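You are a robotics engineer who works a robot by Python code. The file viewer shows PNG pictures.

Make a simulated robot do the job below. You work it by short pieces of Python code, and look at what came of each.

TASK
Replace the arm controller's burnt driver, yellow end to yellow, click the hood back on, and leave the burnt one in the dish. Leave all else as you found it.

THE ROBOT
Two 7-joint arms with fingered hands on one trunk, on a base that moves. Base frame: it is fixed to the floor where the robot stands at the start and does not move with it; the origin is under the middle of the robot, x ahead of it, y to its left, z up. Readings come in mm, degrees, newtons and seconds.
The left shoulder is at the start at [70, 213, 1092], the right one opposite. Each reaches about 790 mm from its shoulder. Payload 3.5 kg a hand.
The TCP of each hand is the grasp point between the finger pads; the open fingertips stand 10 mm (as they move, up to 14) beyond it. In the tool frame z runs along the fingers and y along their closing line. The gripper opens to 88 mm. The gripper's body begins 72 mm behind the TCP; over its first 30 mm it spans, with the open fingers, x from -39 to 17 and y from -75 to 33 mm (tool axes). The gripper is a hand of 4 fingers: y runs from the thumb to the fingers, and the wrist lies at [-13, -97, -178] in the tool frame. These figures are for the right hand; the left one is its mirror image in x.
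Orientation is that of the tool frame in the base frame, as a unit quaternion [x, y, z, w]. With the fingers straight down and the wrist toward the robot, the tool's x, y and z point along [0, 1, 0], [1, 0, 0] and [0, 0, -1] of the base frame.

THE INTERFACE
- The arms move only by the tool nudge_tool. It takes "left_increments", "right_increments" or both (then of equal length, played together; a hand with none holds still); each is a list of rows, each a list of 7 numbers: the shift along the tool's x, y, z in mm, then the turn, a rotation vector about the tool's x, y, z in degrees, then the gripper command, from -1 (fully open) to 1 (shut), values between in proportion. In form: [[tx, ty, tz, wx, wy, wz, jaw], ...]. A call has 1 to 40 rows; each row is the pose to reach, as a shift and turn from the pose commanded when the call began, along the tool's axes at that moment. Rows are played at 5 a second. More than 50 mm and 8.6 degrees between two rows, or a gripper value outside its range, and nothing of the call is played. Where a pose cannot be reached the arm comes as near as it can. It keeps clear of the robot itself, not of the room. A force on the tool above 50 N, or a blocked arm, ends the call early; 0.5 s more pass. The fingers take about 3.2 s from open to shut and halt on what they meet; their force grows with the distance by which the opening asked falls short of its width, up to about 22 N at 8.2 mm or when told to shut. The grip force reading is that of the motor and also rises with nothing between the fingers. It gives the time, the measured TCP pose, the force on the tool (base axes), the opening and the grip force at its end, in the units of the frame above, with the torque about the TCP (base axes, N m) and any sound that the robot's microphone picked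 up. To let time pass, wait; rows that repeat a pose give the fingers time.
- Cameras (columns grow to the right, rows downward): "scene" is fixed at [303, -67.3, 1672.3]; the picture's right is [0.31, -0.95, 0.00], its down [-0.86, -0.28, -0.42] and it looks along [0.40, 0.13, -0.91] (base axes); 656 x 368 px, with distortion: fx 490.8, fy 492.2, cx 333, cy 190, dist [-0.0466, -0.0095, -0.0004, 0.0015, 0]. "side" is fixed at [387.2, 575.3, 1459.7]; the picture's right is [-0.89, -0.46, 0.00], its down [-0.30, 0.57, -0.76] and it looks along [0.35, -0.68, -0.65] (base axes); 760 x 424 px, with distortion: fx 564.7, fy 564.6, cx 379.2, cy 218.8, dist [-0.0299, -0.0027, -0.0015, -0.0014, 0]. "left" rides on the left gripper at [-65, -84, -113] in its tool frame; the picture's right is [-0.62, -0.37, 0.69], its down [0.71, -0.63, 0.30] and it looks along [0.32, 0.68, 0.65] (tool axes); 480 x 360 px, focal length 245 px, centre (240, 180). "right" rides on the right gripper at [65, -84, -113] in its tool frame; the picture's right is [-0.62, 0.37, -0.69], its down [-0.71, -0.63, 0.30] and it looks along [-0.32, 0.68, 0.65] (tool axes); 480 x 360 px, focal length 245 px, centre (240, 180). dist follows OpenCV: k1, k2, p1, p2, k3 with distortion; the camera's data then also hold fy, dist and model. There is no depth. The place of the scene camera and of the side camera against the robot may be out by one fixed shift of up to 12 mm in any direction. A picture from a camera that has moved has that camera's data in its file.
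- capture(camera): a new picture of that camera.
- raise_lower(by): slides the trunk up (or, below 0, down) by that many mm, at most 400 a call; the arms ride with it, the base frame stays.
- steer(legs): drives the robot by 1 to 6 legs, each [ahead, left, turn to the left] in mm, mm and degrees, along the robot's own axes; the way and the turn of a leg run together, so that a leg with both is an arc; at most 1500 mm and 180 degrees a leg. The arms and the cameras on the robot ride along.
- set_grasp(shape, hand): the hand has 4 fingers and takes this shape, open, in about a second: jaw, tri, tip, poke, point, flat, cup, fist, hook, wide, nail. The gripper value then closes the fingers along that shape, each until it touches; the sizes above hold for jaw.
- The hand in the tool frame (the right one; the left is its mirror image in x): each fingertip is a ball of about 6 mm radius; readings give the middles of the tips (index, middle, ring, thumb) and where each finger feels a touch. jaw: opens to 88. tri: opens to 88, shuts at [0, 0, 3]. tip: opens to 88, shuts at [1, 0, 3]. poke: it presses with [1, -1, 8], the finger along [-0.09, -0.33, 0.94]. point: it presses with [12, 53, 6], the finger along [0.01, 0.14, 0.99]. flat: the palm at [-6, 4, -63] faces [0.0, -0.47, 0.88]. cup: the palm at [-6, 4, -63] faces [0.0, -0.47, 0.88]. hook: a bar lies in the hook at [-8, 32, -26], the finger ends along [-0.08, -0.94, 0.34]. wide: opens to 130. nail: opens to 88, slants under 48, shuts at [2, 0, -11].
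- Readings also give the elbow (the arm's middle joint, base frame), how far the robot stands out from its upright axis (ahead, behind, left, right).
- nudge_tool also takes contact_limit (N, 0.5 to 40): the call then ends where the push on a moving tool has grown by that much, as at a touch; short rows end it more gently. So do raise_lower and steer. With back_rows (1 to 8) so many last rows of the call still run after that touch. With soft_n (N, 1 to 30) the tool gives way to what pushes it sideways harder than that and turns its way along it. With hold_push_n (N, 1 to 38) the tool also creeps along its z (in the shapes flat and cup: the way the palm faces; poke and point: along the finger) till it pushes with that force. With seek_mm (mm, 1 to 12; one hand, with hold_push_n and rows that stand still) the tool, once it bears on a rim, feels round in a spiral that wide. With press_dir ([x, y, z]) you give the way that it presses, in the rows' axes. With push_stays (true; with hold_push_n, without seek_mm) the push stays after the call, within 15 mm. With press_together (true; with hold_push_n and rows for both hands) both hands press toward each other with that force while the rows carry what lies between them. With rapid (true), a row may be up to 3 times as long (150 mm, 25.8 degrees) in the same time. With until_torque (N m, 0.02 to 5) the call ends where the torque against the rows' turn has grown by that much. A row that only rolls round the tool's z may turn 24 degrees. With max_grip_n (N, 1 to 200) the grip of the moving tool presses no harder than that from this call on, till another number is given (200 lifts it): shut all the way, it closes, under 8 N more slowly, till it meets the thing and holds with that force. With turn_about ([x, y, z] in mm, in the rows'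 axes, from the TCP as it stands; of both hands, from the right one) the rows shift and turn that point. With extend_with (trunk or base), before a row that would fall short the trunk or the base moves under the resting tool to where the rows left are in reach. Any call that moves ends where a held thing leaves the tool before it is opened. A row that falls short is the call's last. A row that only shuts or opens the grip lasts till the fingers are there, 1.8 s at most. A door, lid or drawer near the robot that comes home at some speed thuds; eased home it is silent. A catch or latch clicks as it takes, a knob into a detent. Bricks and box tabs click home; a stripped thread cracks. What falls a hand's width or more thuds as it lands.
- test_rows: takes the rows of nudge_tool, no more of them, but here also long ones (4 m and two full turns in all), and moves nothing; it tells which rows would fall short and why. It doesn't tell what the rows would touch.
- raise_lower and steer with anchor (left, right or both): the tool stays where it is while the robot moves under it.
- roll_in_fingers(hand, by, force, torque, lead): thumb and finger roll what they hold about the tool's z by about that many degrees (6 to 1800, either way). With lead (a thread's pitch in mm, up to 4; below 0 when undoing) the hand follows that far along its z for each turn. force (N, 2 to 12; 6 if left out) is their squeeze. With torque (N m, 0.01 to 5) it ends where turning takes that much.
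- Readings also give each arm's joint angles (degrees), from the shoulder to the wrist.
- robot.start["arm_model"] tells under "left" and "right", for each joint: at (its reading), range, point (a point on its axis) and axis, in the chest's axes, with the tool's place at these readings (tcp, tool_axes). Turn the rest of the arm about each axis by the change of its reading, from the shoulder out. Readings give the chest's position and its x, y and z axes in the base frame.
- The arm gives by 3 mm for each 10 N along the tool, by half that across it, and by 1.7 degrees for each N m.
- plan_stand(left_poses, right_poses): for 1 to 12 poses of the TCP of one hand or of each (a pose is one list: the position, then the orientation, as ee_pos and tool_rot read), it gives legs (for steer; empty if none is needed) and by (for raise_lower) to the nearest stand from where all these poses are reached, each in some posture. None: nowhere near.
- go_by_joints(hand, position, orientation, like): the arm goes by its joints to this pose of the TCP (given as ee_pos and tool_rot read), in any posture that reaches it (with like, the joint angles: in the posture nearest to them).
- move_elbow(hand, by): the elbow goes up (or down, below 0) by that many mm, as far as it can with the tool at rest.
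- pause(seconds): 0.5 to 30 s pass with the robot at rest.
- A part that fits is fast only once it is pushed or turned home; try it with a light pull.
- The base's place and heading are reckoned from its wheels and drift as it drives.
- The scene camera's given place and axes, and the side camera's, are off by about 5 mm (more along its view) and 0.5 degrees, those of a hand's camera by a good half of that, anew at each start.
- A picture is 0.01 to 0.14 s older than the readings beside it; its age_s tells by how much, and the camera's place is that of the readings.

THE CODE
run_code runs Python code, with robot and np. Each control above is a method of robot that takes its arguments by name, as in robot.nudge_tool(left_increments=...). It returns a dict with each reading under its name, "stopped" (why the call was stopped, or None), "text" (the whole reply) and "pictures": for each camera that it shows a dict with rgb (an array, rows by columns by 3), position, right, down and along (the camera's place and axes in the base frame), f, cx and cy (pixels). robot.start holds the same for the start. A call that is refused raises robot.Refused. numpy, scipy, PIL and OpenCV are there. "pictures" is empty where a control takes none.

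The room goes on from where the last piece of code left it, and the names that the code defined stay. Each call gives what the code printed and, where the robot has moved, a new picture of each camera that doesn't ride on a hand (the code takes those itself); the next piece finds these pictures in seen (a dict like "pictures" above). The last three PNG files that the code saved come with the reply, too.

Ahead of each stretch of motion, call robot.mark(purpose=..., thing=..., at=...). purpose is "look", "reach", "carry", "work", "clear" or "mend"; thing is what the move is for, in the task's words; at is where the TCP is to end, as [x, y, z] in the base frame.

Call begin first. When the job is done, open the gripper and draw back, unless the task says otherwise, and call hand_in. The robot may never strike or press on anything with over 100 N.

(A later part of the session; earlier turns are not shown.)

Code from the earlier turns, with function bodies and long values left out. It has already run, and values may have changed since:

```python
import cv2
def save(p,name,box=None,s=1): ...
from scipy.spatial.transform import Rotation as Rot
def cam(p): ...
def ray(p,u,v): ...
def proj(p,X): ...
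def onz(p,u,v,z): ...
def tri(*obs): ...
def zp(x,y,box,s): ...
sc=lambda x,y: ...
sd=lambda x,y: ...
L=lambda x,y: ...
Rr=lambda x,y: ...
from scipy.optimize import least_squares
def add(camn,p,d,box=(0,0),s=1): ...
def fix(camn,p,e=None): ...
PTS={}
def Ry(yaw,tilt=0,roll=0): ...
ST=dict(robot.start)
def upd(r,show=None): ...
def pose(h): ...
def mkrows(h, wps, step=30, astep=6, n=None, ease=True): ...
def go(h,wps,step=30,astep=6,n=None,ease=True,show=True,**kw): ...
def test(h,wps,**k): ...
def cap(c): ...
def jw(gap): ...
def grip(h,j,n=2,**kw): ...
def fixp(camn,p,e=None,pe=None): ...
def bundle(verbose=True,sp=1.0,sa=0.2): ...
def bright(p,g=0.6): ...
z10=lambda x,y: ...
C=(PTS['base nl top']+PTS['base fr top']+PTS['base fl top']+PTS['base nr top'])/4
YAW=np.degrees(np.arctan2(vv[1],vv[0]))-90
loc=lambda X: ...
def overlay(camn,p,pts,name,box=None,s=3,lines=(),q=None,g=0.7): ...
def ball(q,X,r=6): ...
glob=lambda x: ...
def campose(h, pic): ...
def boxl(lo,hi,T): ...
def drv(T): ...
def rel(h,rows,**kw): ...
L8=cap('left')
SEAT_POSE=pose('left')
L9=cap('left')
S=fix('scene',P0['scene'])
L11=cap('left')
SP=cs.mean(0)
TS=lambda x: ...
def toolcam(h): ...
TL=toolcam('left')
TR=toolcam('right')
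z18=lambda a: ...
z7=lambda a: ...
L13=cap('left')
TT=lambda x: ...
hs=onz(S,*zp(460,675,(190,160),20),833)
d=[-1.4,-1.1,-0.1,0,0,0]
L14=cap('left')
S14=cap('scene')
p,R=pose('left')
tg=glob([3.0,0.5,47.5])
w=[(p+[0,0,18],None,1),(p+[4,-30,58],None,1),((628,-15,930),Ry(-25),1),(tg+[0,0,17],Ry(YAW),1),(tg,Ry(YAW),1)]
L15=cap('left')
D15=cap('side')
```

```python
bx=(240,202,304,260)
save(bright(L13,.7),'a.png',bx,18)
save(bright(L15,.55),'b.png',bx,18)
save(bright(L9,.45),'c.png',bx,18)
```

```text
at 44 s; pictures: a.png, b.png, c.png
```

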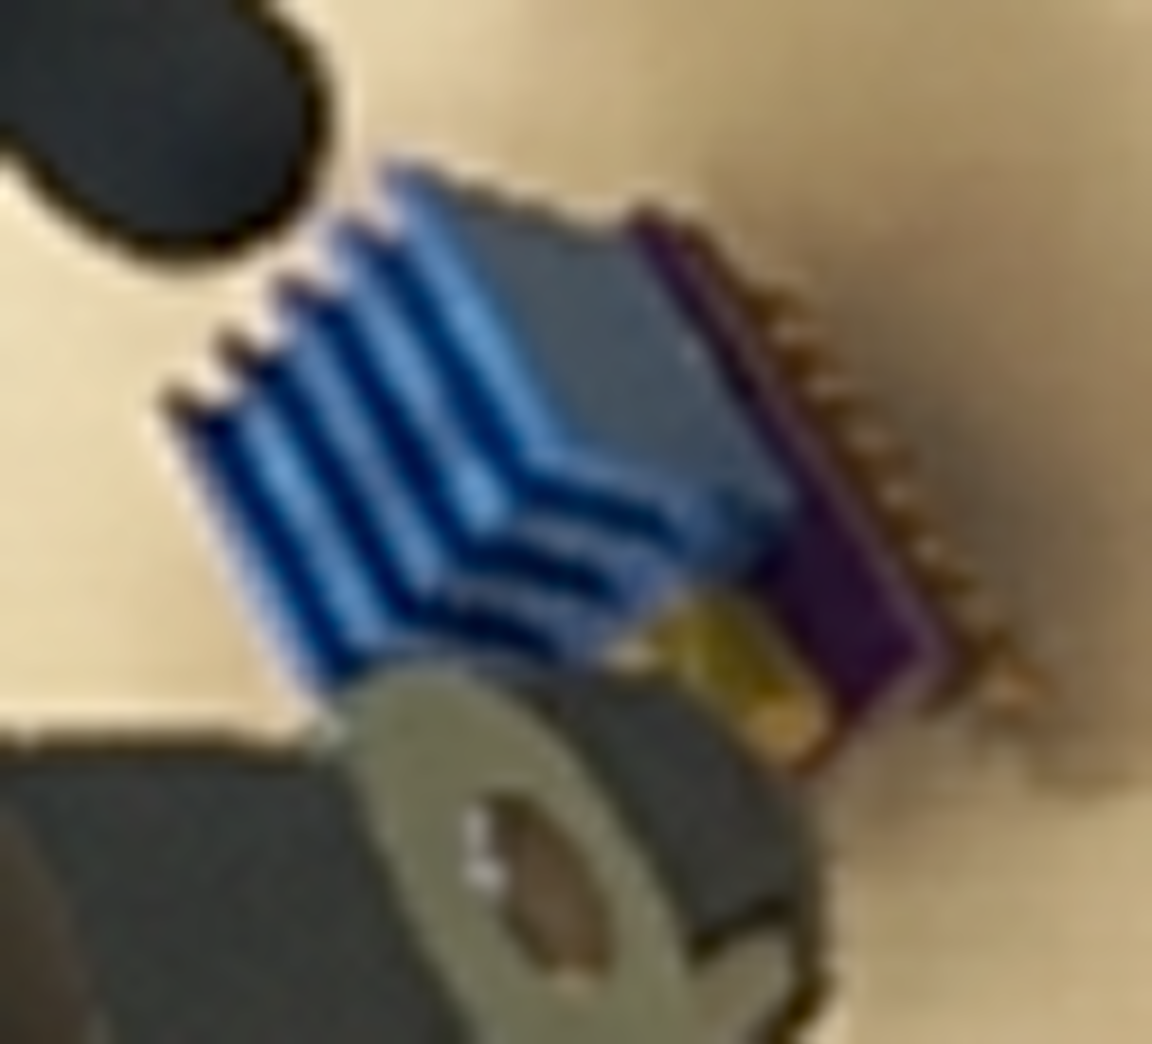

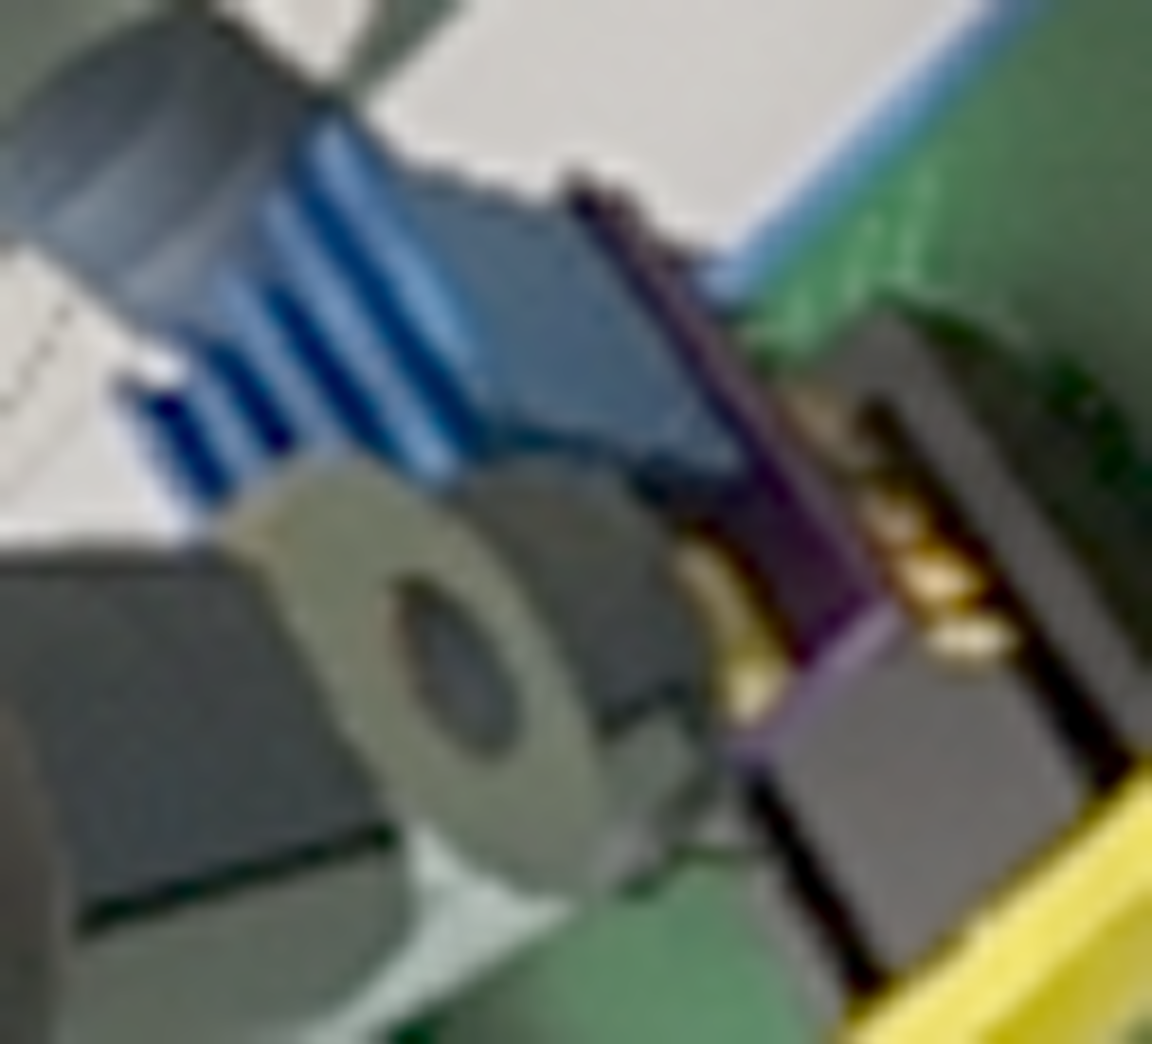

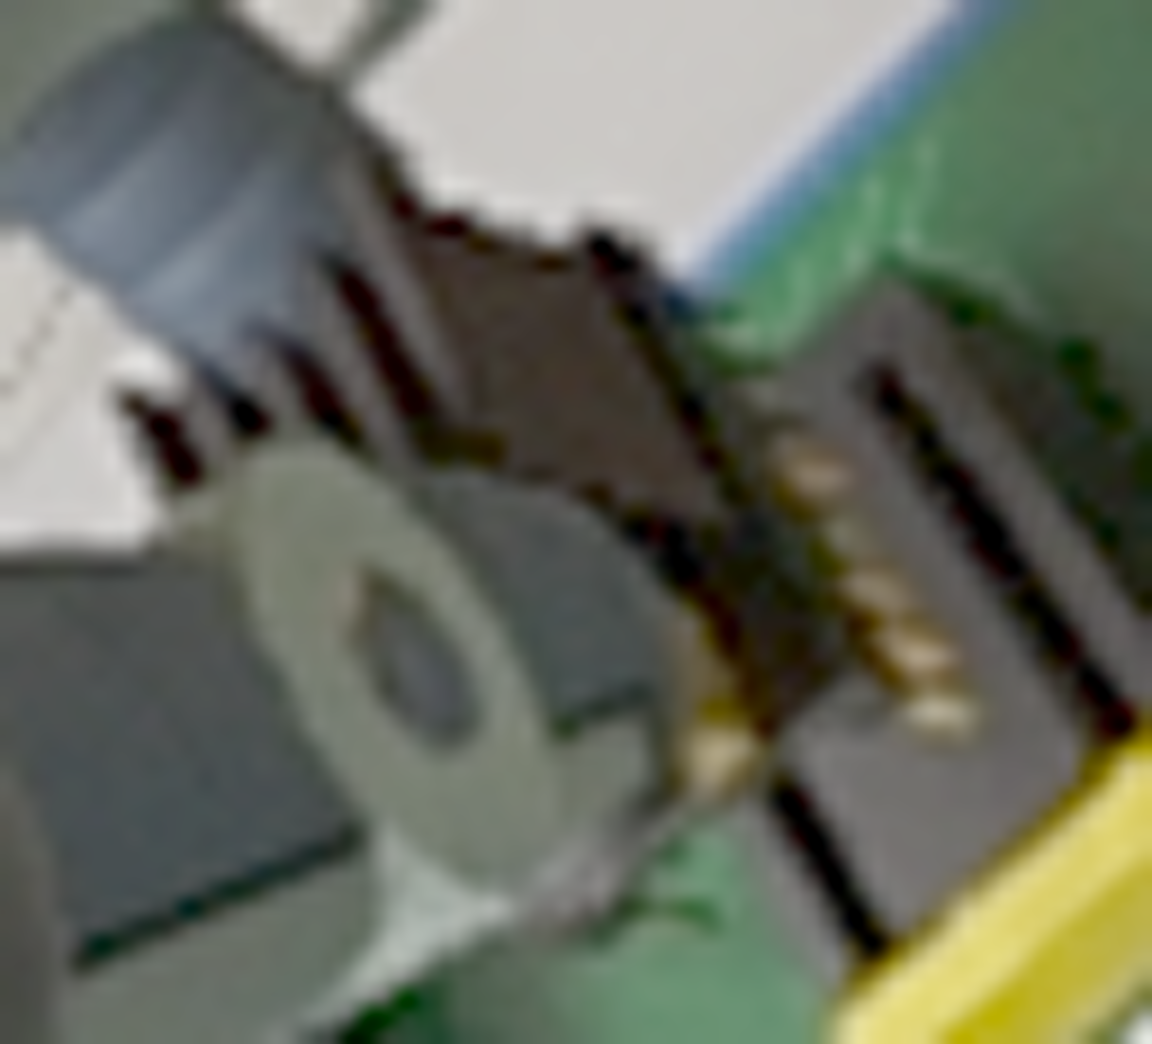

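```python
def Z(d,box,s): return {k:zp(*v,box,s) for k,v in d.items()}
DO={
'L11':Z(dict(A=(195,425),B=(352,287),Cn=(388,622),A2=(225,755),Dn=(672,590),F=(722,778),G=(900,725),H=(742,848),I=(505,912),G2=(830,288)),(145,285),20),
'L12':Z(dict(A=(32,402),B=(262,175),Cn=(440,462),Dn=(632,508),E=(483,225),F=(765,640),G=(862,668),H=(632,872)),(260,205),18),
'L13':Z(dict(A=(152,390),B=(398,155),Cn=(565,445),Dn=(795,510),E=(642,203),F=(935,650),G=(1047,697)),(240,202),18),
'L14':Z(dict(A=(238,440),B=(420,265),Cn=(545,497),Dn=(725,552),E=(615,305),F=(828,662),G=(920,692),H=(718,850)),(230,190),14),
'L15':Z(dict(A=(107,380),B=(328,120),Cn=(497,400),Dn=(748,462),E=(575,172),F=(880,598),G=(1015,642),H=(745,860)),(240,202),18),
'L9':Z(dict(A=(110,393),B=(345,155),Cn=(492,438),Dn=(725,512),E=(595,222),G=(978,720),H=(716,915)),(240,202),18)}
def model(g):
    u0,u1,w,zp_,Lh,W,zt,pu,pv=g
    return dict(A=[u1,w,33.6],B=[u1,-w,33.6],Cn=[u0,-w,33.6],A2=[u0,w,33.6],Dn=[u0,-w,zp_],E=[Lh,-W,zp_],F=[-Lh,-W,zp_],I=[-Lh,W,zp_],J=[Lh,W,zp_],G=[-pu,-pv,zt],H=[-pu,pv,zt],G2=[pu,-pv,zt])
g0=np.array([-3.3,9.5,6.4,21,10.15,7.6,11,8.9,6.35])
def intool(x,X): return Rot.from_rotvec(np.radians(x[3:])).apply(TT(X))+x[:3]
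keys=list(DO)
p11,R11=campose('left',L11)
pri={'L11':(np.r_[R11.inv().apply(SP-p11),0,0,4.5],[1.5,1.5,1,.5,.5,2]),'L12':([.5,1.6,17.5,0,0,0],[2,2,.7,.4,.4,3]),'L13':([-1.7,-1.3,.2,0,0,0],[2,2,.7,.4,.4,3]),
 'L14':([-.6,0,0,0,0,0],[1,.7,.7,20,20,20]),'L15':([-.8,0,.3,0,0,0],[1,.7,.7,20,20,20]),'L9':([0,0,.3,0,0,0],[1,.7,.7,20,20,20])}
def res(x):
    M=model(x[:9]); r=list((x[:9]-g0)/np.array([1,1,1,1,.3,.3,2,.3,.3]))
    for i,k in enumerate(keys):
        y=x[9+6*i:15+6*i]
        r+=list(((proj(TL,intool(y,[M[n] for n in DO[k]]))-np.array(list(DO[k].values())))/.4).ravel())
        r+=list((y-pri[k][0])/np.array(pri[k][1]))
    return np.array(r)
s=least_squares(res,np.r_[g0,np.ravel([pri[k][0] for k in keys])],loss='soft_l1',f_scale=2)
G=s.x[:9];M=model(G);print(G,np.sqrt(np.mean(s.fun**2)))
sd_=np.sqrt(np.diag(np.linalg.inv(s.jac.T@s.jac)))
DP={}
for i,k in enumerate(keys): DP[k]=s.x[9+6*i:15+6*i];print(k,DP[k],sd_[9+6*i:15+6*i],'pins',intool(DP[k],[0,0,G[6]]))
# hand against controller
def handloc(obs,pic,h='left'):
    T=TL if h=='left' else TR
    p1,R1_=campose(h,pic); p2,R2_=pose(h); p0=(p1+p2)/2
    def f(x):
        R=Rot.from_rotvec(np.radians(x[3:]))*R1_
        return np.r_[((proj(T,R.inv().apply(np.array([PTS[k] for k in obs])-p0-x[:3]))-np.array(list(obs.values())))/.5).ravel(),x[:3]/.8,x[3:]/.12]
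    s=least_squares(f,np.zeros(6),loss='soft_l1',f_scale=2); print('handloc res',np.round(s.fun,1))
    return p0+s.x[:3],Rot.from_rotvec(np.radians(s.x[3:]))*R1_
o=Z({'base fr top':(722,100),'rim fr':(723,268),'rim nr':(1027,526),'rim nl':(263,1132),'Ztrim':(679,516),'Zy r bot':(826,525),'Zy r top':(797,501),'Zy l top':(673,615)},(200,100),5)
p,R=handloc(o,L15); print(loc(p),np.degrees((Ry(YAW).inv()*R).as_rotvec()))
def camat(p,R,T): 
    q=dict(T); q['position']=p+R.apply(T['position'])
    for k in('right','down','along'): q[k]=R.apply(T[k])
    return q
q=camat(p,R,TL)
print('slots',[loc(onz(q,*zp(*a,(235,195),13),C[2]+16.5)) for a in [(697,382),(870,645),(612,668),(692,800),(708,310)]])
print('bar',[loc(onz(q,*zp(*a,(235,195),13),C[2]+16.5)) for a in [(658,862),(697,912),(960,672),(925,622)]])
W_=lambda X:p+R.apply(intool(DP['L15'],X))
print('pins',loc(W_([0,0,G[6]])),[loc(W_(M[k])) for k in('G','H','G2')])
overlay('side',D15,[],'c.png',(395,180,465,250),15,drv(W_)+drv(lambda x:glob(x+[0,41.9,0]))+drv(lambda x:glob(x+[0,-41.9,0])))
overlay('left',L15,intool(DP['L15'],list(M.values())),'b.png',bx,18,drv(lambda X:intool(DP['L15'],X)),q=TL,g=.55)
```

```text
[-3.   9.7  6.3 20.7 10.   7.6 10.6  8.8  6.2] 0.628639416603442
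L11 [118.2  11.8   4.2  -0.6  -0.3   5.7] [0.9 0.5 0.6 0.5 0.5 0.8] pins [118.4   8.9  27.2]
L12 [ 0.2  1.4 17.3 -0.3 -0.1  0. ] [0.3 0.4 0.6 0.4 0.4 0.6] pins [ 0.2 -1.6 40.4]
L13 [-1.6 -1.4  0.1 -0.1  0.1  0.3] [0.3 0.4 0.6 0.4 0.4 0.7] pins [-1.6 -4.6 23.1]
L14 [-1.1  0.3 -0.2 -0.8 -0.1  2.8] [0.3 0.4 0.5 0.8 0.8 0.7] pins [-0.9 -2.6 22.9]
L15 [-0.6  0.6 -0.4 -0.8 -0.9 -1.7] [0.3 0.4 0.6 1.  1.  0.8] pins [-1.1 -2.2 22.7]
L9 [0.4 0.6 0.4 1.6 1.1 1.3] [0.3 0.4 0.5 0.9 0.9 0.9] pins [ 1.  -3.1 23.3]
handloc res [ 0.6  1.  -0.3 -1.3 -1.3 -1.2 -0.   0.5  0.4 -0.   0.2 -0.6  1.8  1.1
 -0.8  0.4 -0.4 -0.5 -0.1  0.1  0.   0.4]
[ 3.7 -2.3 50.7] [-0.   0.1  0.2]
slots [array([ 9.5, -6.2, 16.5]), array([-8. , -6.1, 16.5]), array([ 0.7,  6.9, 16.5]), array([-7.8,  6.9, 16.5]), array([12.2, -9.1, 16.5])]
bar [array([-9.1, 10.4, 16.5]), array([-12.4,   9.9,  16.5]), array([-12.1,  -9.3,  16.5]), array([-9. , -9.3, 16.5])]
pins [ 1.5 -3.3 28. ] [array([-7.1, -9.8, 28. ]), array([-7.4,  2.7, 27.8]), array([10.4, -9.3, 28.2])]
at 44 s; pictures: c.png, b.png
```

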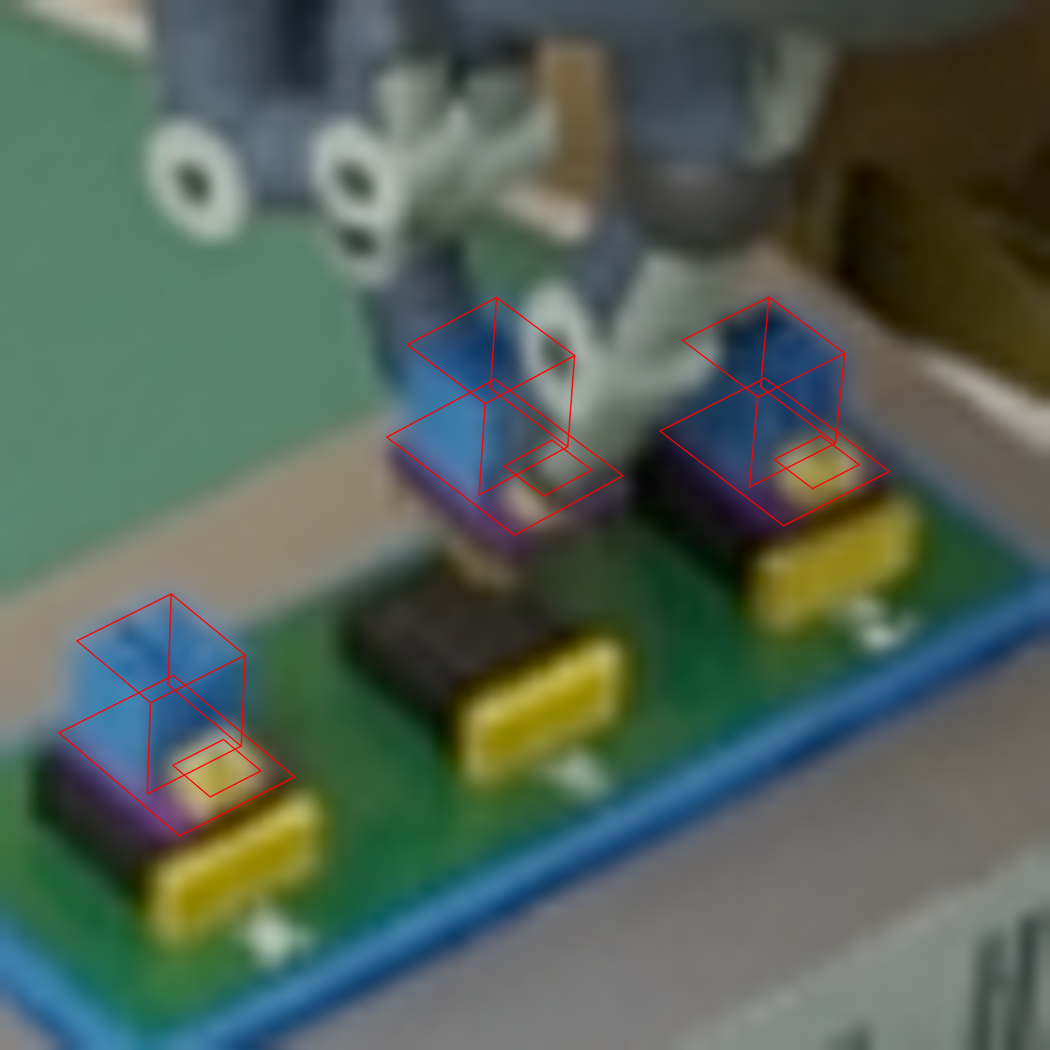

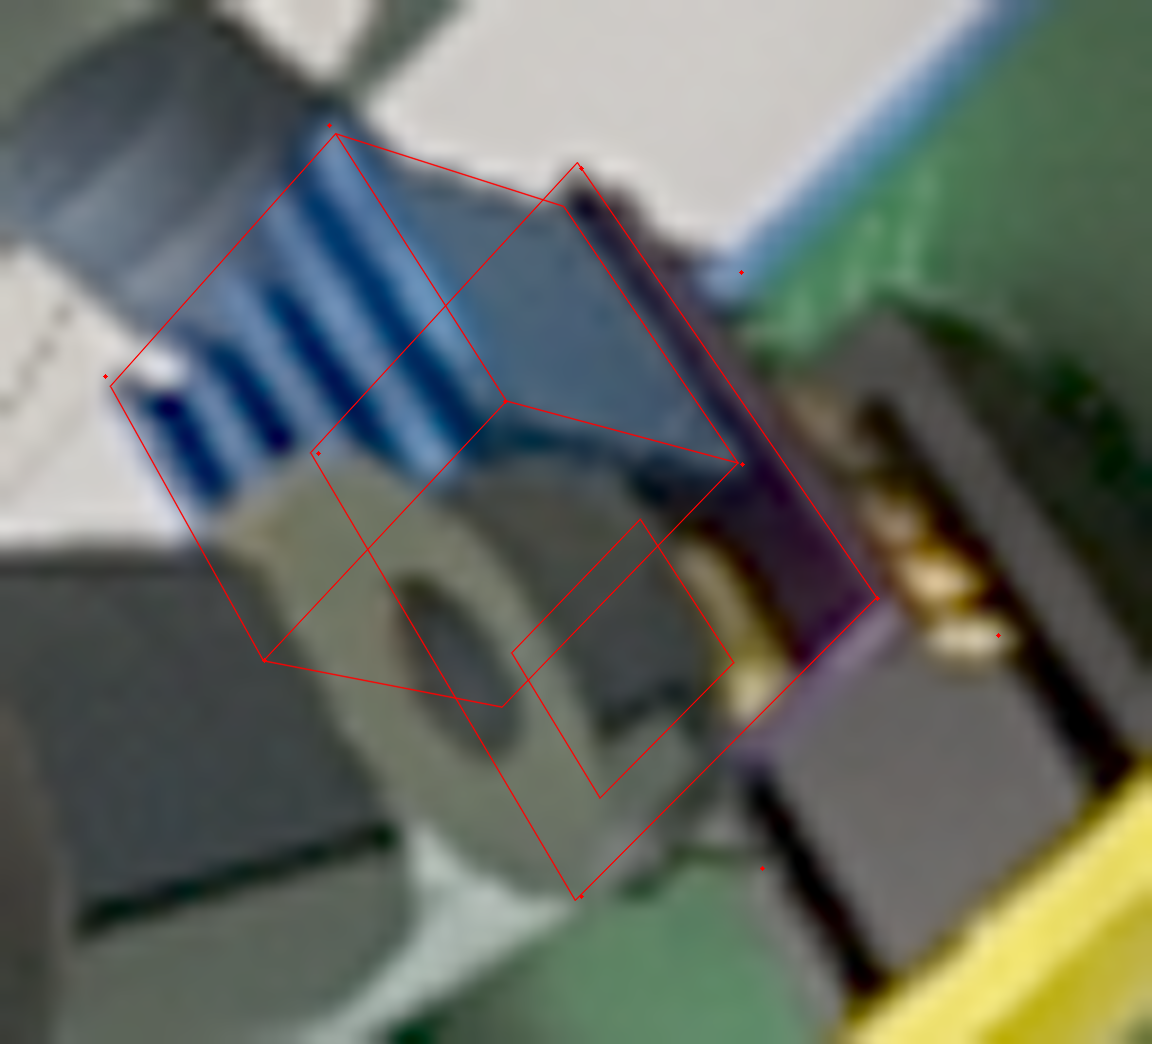

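```python
r=rel('left',[[1.8,-.6,3,0.2,0.2,1.2,1],[3.3,-1.1,6.5,0.4,0.3,2.2,1],[3.4,-1.1,9.3,0.4,0.3,2.3,1]],contact_limit=3)
L16=cap('left'); print(loc(pose('left')[0]),loc(campose('left',L16)[0]))
save(bright(L16,.55),'a.png',(240,202,310,267),18)
save(bright(L16,.6),'b.png',(200,100,440,350),5)
D16=cap('side');save(bright(D16,.7),'c.png',(395,180,465,250),15)
```

```text
stopped: None | t 46.0
   left_ee_pos [636.2, -69.1, 887.4]
   left_tool_rot [0.859, 0.511, 0.002, -0.005]
   left_contact_force [0.1, 0.0, -1.3]
   left_torque [0.01, 0.01, 0.03]
   left_finger_gap 9.0
   left_grip_force 10.1
   left_shape tip
   left_fingertips [[0.4, 11.1, 3.2], [6.6, -2.5, -49.2], [21.2, -2.9, -54.9], [-1.2, -10.3, 1.5]]
   left_touch [[-0.2, 6.6, 2.3], None, None, [-0.1, -8.6, 4.9]]
[ 0.9  2.9 38.5] [ 2.4  3.1 39.5]
at 46 s; pictures: scene, side, a.png, b.png, c.png
```

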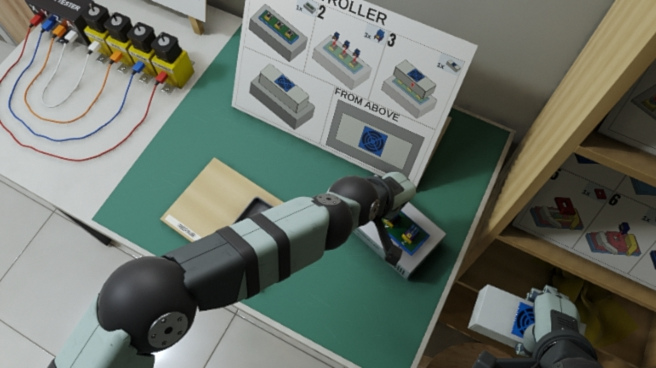

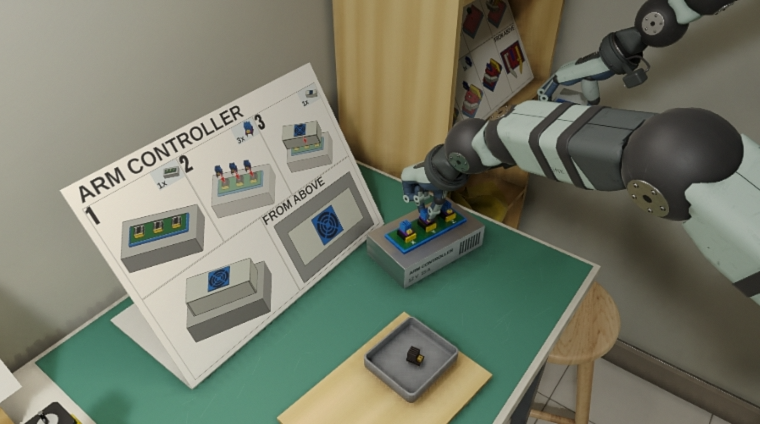

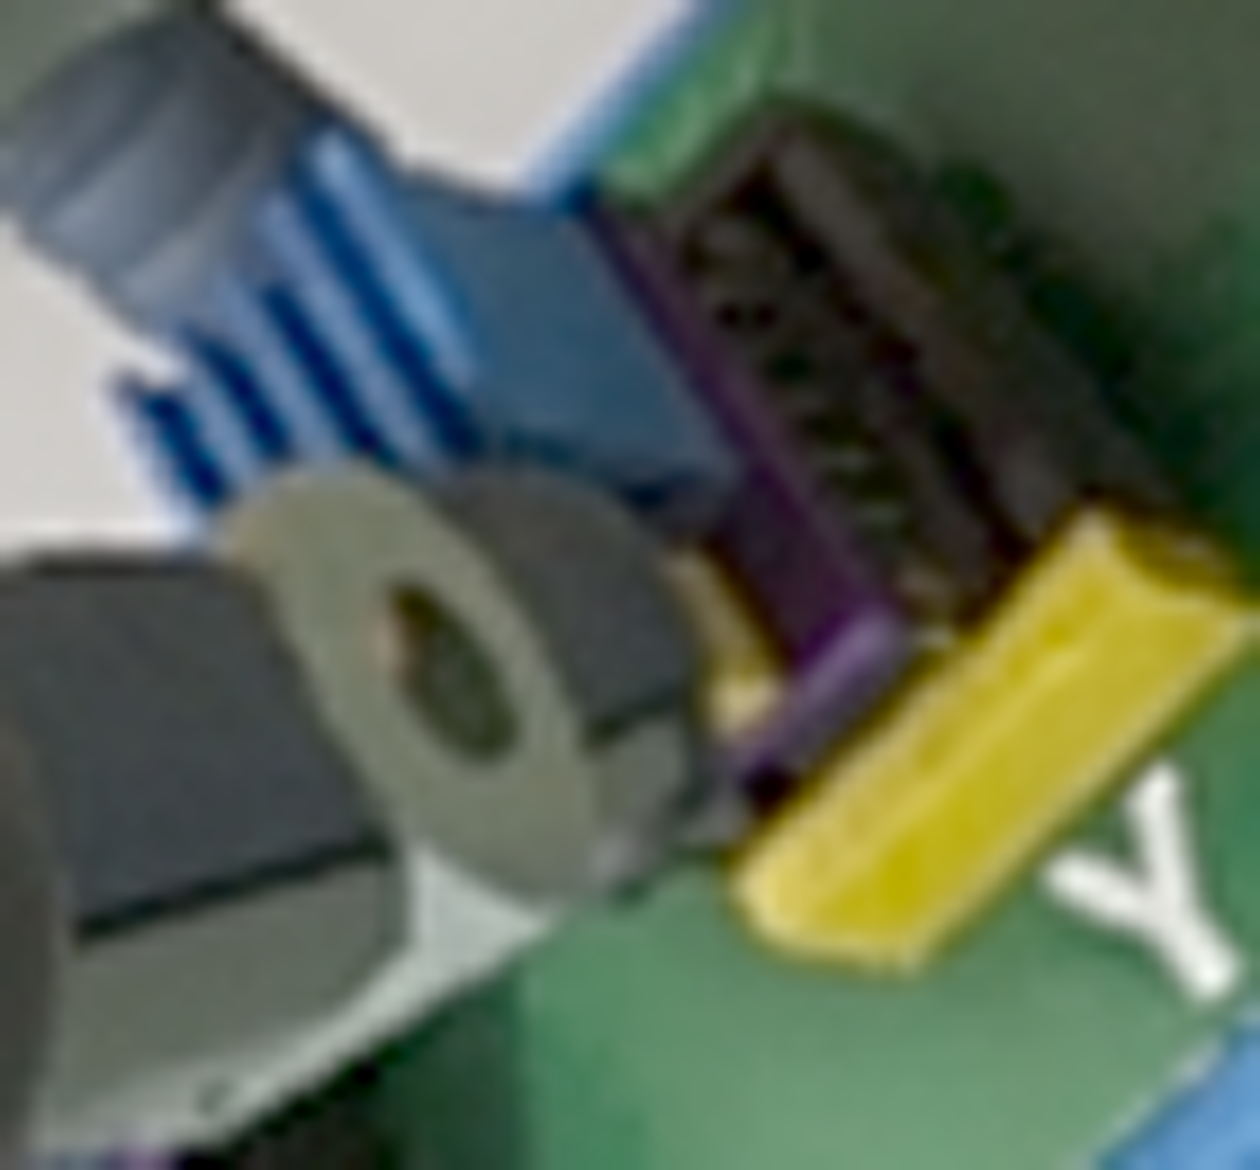

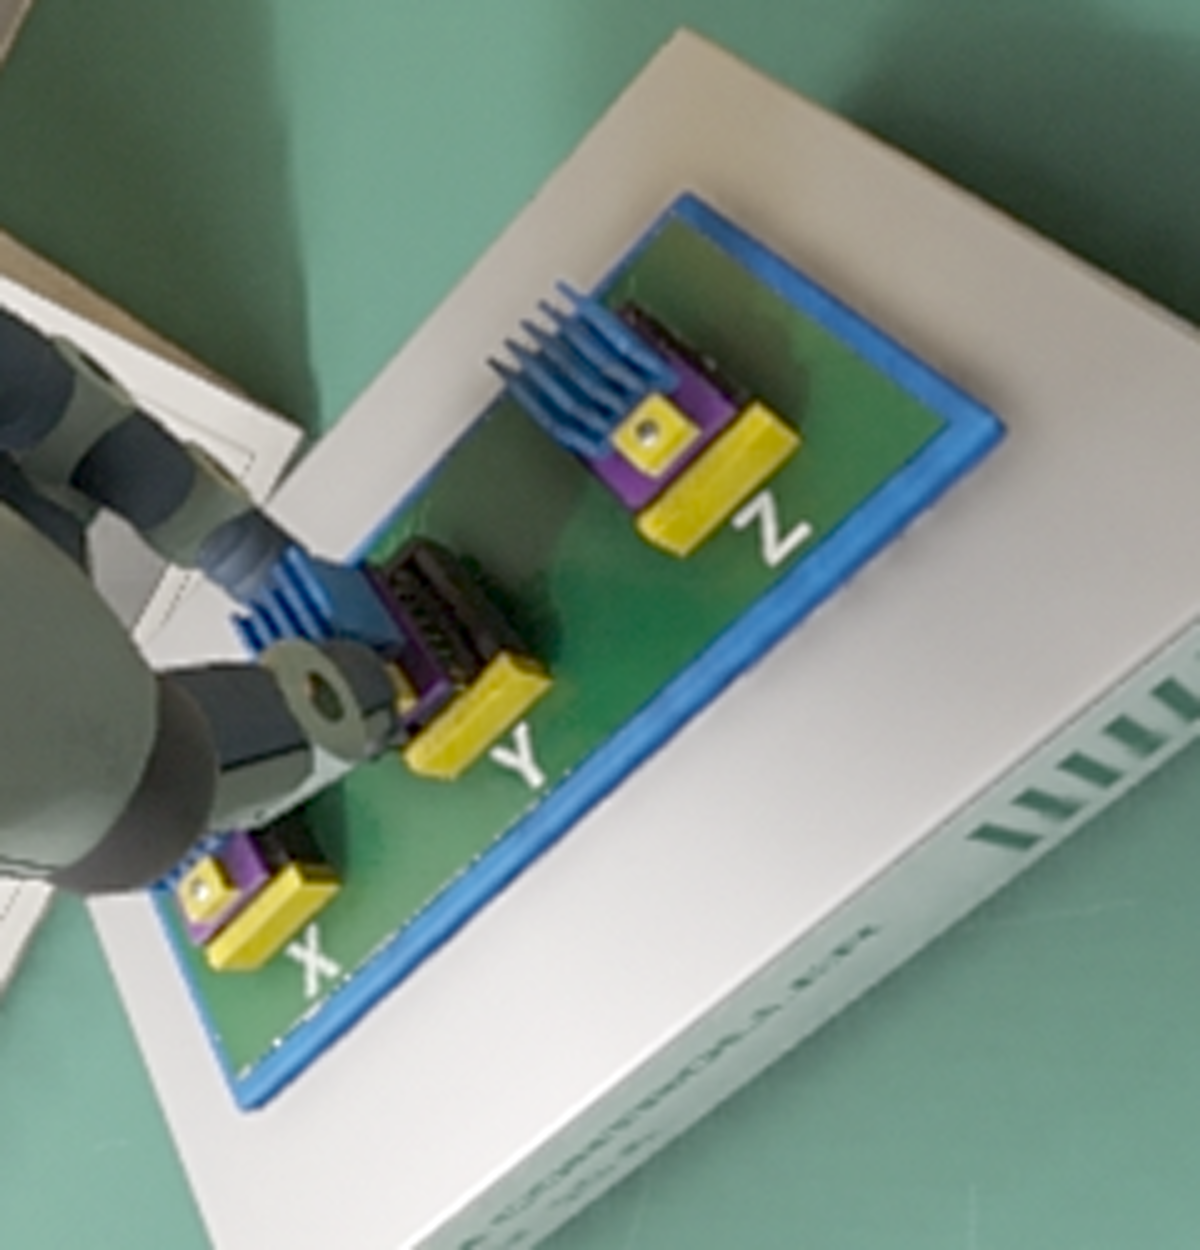

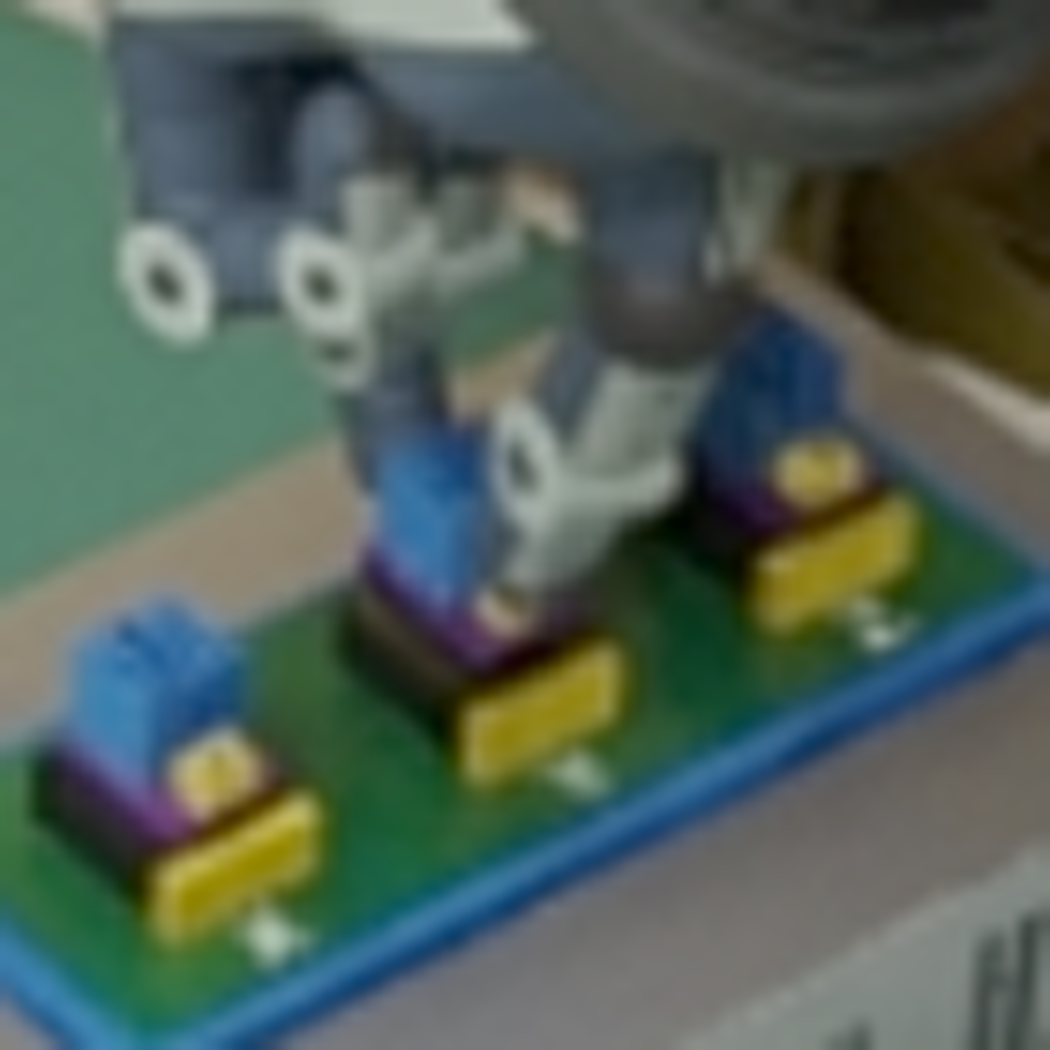

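```python
o=Z({'base fr top':(681,27),'rim fr':(686,189),'rim nr':(1008,428),'rim nl':(243,1109),'Ztrim':(648,432),'Zy r bot':(802,438),'Zy r top':(770,415),'Zy l top':(645,540)},(200,100),5)
p,R=handloc(o,L16); print(loc(p),np.degrees((Ry(YAW).inv()*R).as_rotvec()))
def fitdrv(ob,prior=([-.7,.3,0,0,0,0],[1,.7,.5,20,20,20])):
    f=lambda y:np.r_[((proj(TL,intool(y,[M[n] for n in ob]))-np.array(list(ob.values())))/.4).ravel(),(y-prior[0])/np.array(prior[1])]
    return least_squares(f,np.array(prior[0],float)).x
DP['L16']=fitdrv(Z(dict(A=(105,372),B=(330,122),Cn=(495,400),Dn=(745,465),E=(578,175),F=(878,603)),(240,202),18),(DP['L15'],[1,1,.3,2,2,3])); print(DP['L16'])
q=camat(p,R,TL)
print('slots',[loc(onz(q,*zp(*a,(240,202),18),C[2]+16.5)) for a in [(762,190),(1015,555),(778,100)]])
print('bar',[loc(onz(q,*zp(*a,(240,202),18),C[2]+16.5)) for a in [(728,885),(778,955),(1140,575),(1092,508)]])
W_=lambda X:p+R.apply(intool(DP['L16'],X))
print('pins',loc(W_([0,0,G[6]])),[loc(W_(M[k])) for k in('G','H','G2')],'top',loc(W_([3.15,0,33.6])))
overlay('side',D16,[],'c.png',(395,180,465,250),15,drv(W_)+drv(lambda x:glob(x+[0,41.9,0]))+drv(lambda x:glob(x+[0,-41.9,0])))
pins=[W_([u,v,G[6]]) for u in np.linspace(-8.8,8.8,8) for v in(-6.2,6.2)]
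overlay('left',L16,pins,'b.png',(240,202,310,267),18,[],q=q,g=.4)
# the seated burnt driver, by the same method
ST_=dict(ST); ST['left_ee_pos']=SEAT_POSE[0]; ST['left_tool_rot']=SEAT_POSE[1].as_quat()
p8,R8=handloc(Z({'rim fr':(946,78),'Ztrim':(868,438),'Zy r bot':(1097,455),'Zy r top':(1050,420),'Zy l top':(862,592)},(200,130),7),L8); ST.update(ST_)
q8=camat(p8,R8,TL); print(loc(p8),[loc(onz(q8,*z7(a),C[2]+33.6)) for a in [(318,660),(412,566)]],[loc(onz(q8,*z7(a),C[2]+16.5)) for a in [(503,882),(520,910),(678,770),(657,743)]])
```

```text
handloc res [ 0.3  0.6 -0.2 -1.2 -1.4 -2.  -0.6  1.2  0.6  0.4 -0.2  0.2  1.8  0.2
 -0.2  0.4 -0.6  0.1  1.2  0.2  0.   0.7]
[ 1.1  2.9 40. ] [0.5 0.4 2.3]
[-0.6  0.7 -0.4  0.  -0.9 -1.7]
slots [array([ 9.8, -6.6, 16.5]), array([-8. , -6.1, 16.5]), array([12. , -9.2, 16.5])]
bar [array([-9.1, 10.2, 16.5]), array([-12.4,  10. ,  16.5]), array([-11.8,  -9.3,  16.5]), array([-8.8, -9.4, 16.5])]
pins [-1.6  2.1 17.4] [array([-10.4,  -4.1,  17.5]), array([-10.2,   8.4,  17.4]), array([ 7.1, -4.3, 17.4])] top [ 1.8  2.2 40.4]
handloc res [ 0.2 -1.4  0.4  0.4 -1.  -0.5  0.9  0.1 -0.9  0.5  0.4 -1.   1.3 -0.3
 -0.1 -0.1]
[ 3.1 -0.5 33.8] [array([10. ,  6.5, 33.6]), array([ 9.7, -6.5, 33.6])] [array([-9.1, 10.1, 16.5]), array([-12.1,   9.9,  16.5]), array([-12.4, -10. ,  16.5]), array([-9.3, -9.7, 16.5])]
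at 46 s; pictures: c.png, b.png
```

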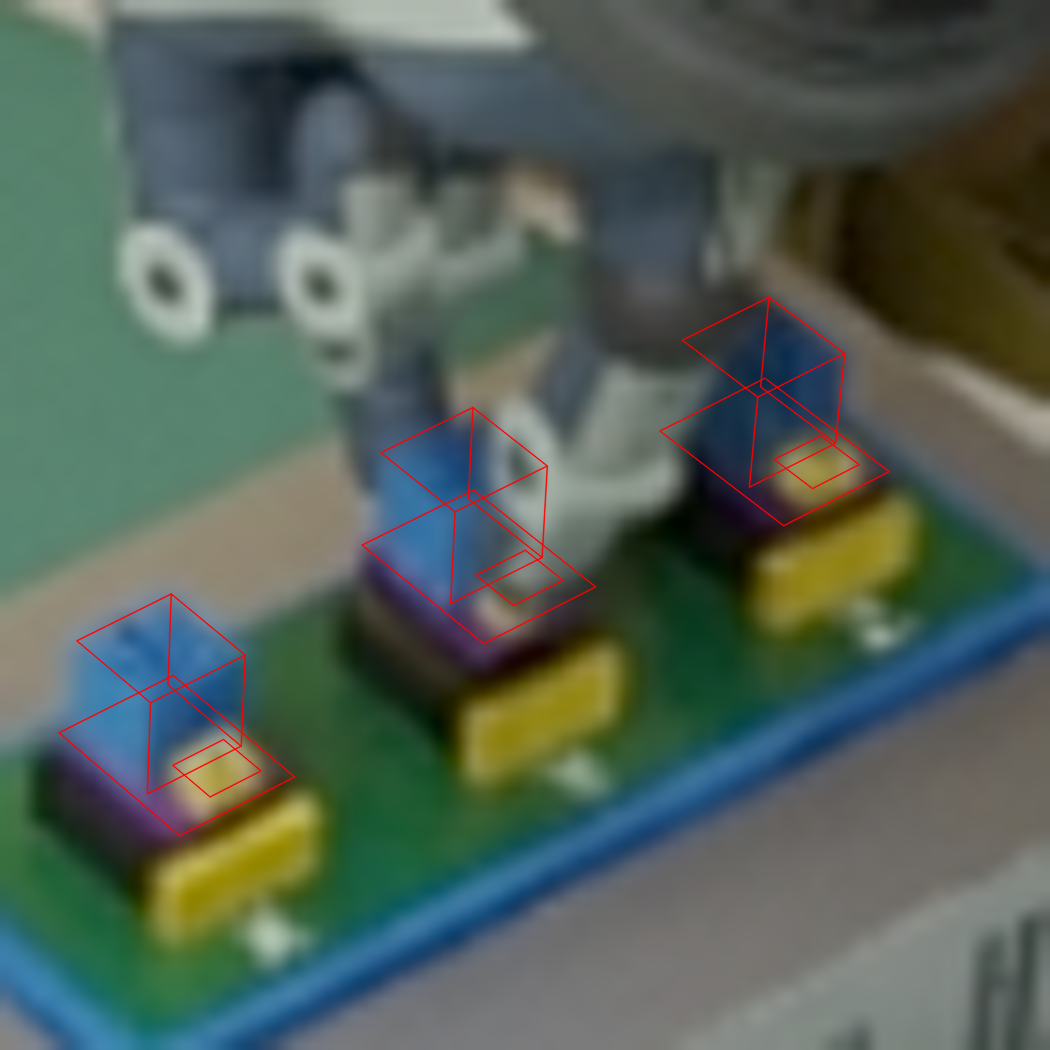

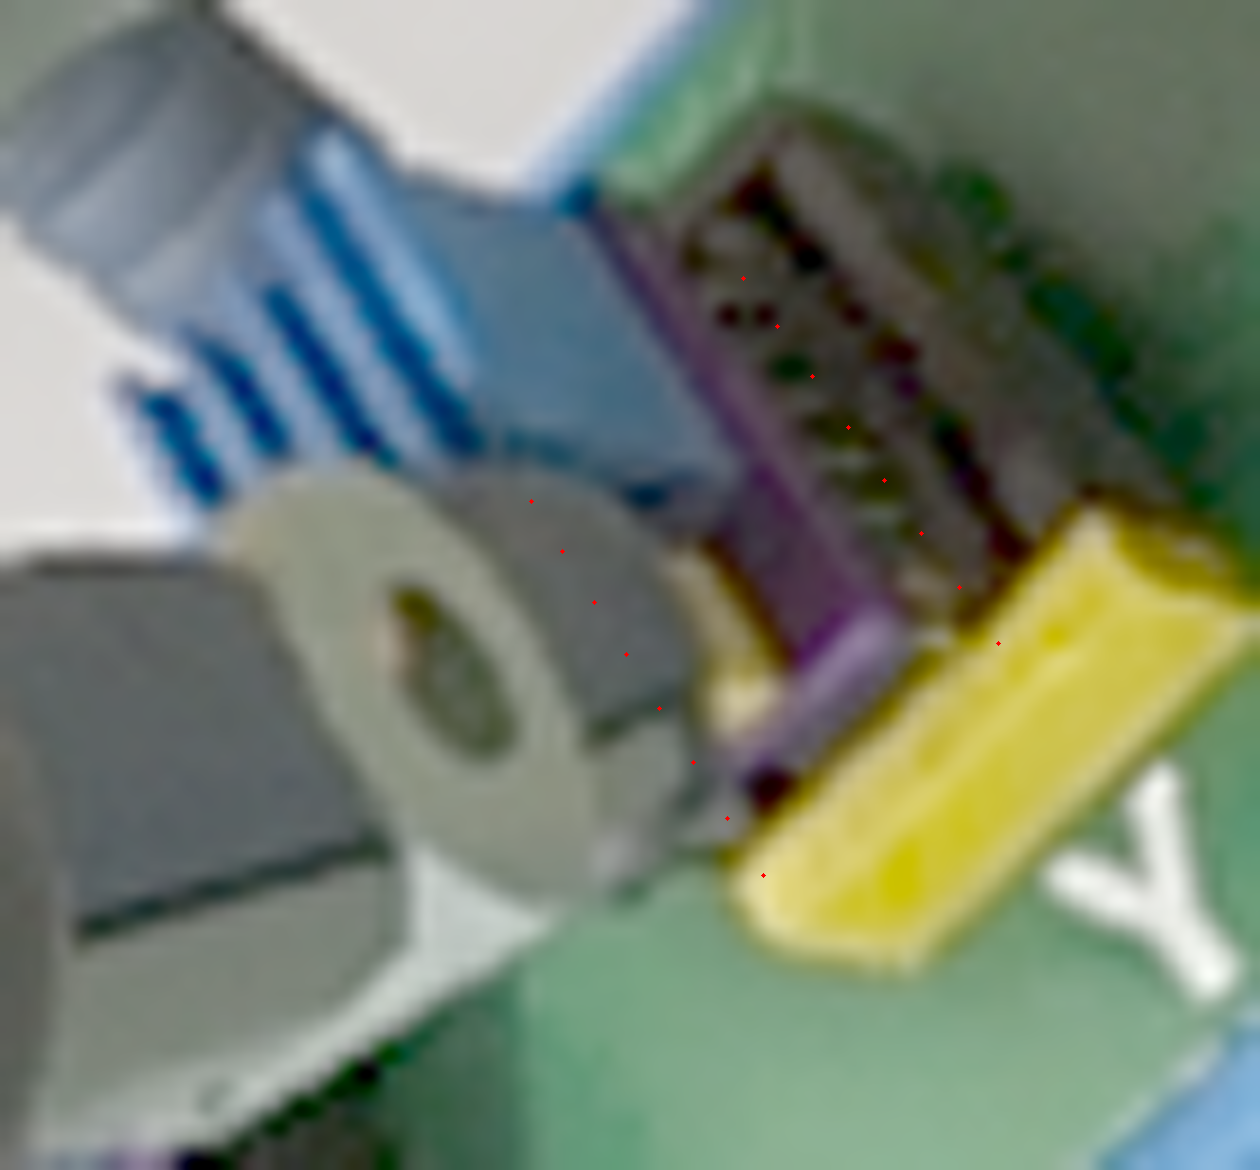

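```python
r=rel('left',[[-1,.9,-.1,0,0,-.2,1],[-1.9,1.8,-.1,0,0,-.4,1]],contact_limit=3)
L17=cap('left'); print(loc(pose('left')[0]),loc(campose('left',L17)[0]))
def track(pa,pb,pts,w=9):
    ga=cv2.cvtColor(pa['rgb'],cv2.COLOR_RGB2GRAY).astype(np.float32); gb=cv2.cvtColor(pb['rgb'],cv2.COLOR_RGB2GRAY).astype(np.float32)
    out={}
    for k,(u,v) in pts.items():
        s=6;m=14
        def patch(im,r): 
            A=np.array([[1/s,0,u-r],[0,1/s,v-r]]); return cv2.warpAffine(im,A,(2*r*s+1,2*r*s+1),flags=cv2.INTER_CUBIC|cv2.WARP_INVERSE_MAP,borderMode=cv2.BORDER_REPLICATE)
        c=cv2.matchTemplate(patch(pb['rgb'].astype(np.float32),w+m),patch(pa['rgb'].astype(np.float32),w),cv2.TM_CCOEFF_NORMED)
        _,mx,_,l=cv2.minMaxLoc(c); out[k]=(u+l[0]/s-m,v+l[1]/s-m)
        if mx<.85: print('weak',k,mx)
    return out
o16=o
o17=track(L16,L17,o16)
p,R=handloc(o17,L17); print(loc(p),np.degrees((Ry(YAW).inv()*R).as_rotvec()))
q=camat(p,R,TL)
print('pins',loc(W_([0,0,G[6]])),'top',loc(W_([3.15,0,33.6])))
pins=[W_([u,v,G[6]]) for u in np.linspace(-8.8,8.8,8) for v in(-6.2,6.2)]
overlay('left',L17,pins+[W_(M[k]) for k in('A','B','Cn','Dn','E','F')],'b.png',(240,202,310,267),18,[],q=q,g=.45)
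D17=cap('side');save(bright(D17,.7),'c.png',(395,180,465,250),15)
```

```text
stopped: None | t 46.7
   left_ee_pos [637.4, -73.2, 886.3]
   left_tool_rot [0.857, 0.515, 0.0, -0.006]
   left_contact_force [-0.8, 0.1, 0.5]
   left_torque [0.02, -0.02, 0.0]
   left_finger_gap 9.0
   left_grip_force 9.7
   left_shape tip
   left_fingertips [[0.4, 11.1, 3.2], [6.6, -2.5, -49.2], [21.2, -2.9, -54.9], [-1.2, -10.3, 1.5]]
   left_touch [[-0.1, 7.2, 2.6], None, None, [0.6, -8.4, 4.6]]
[ 3.8 -0.3 37.4] [ 3.  -0.3 39. ]
handloc res [ 0.6  0.1  0.1 -1.  -1.5 -1.1 -0.7  0.7  0.4  0.5 -0.5 -0.1  1.5  0.3
 -0.3  0.4  0.3  0.4  1.4  0.2 -0.   0.1]
[ 3.5  0.1 39.3] [0.7 0.4 1.8]
pins [ 0.7 -0.8 16.8] top [ 4.1 -0.6 39.7]
at 47 s; pictures: scene, side, b.png, c.png
```

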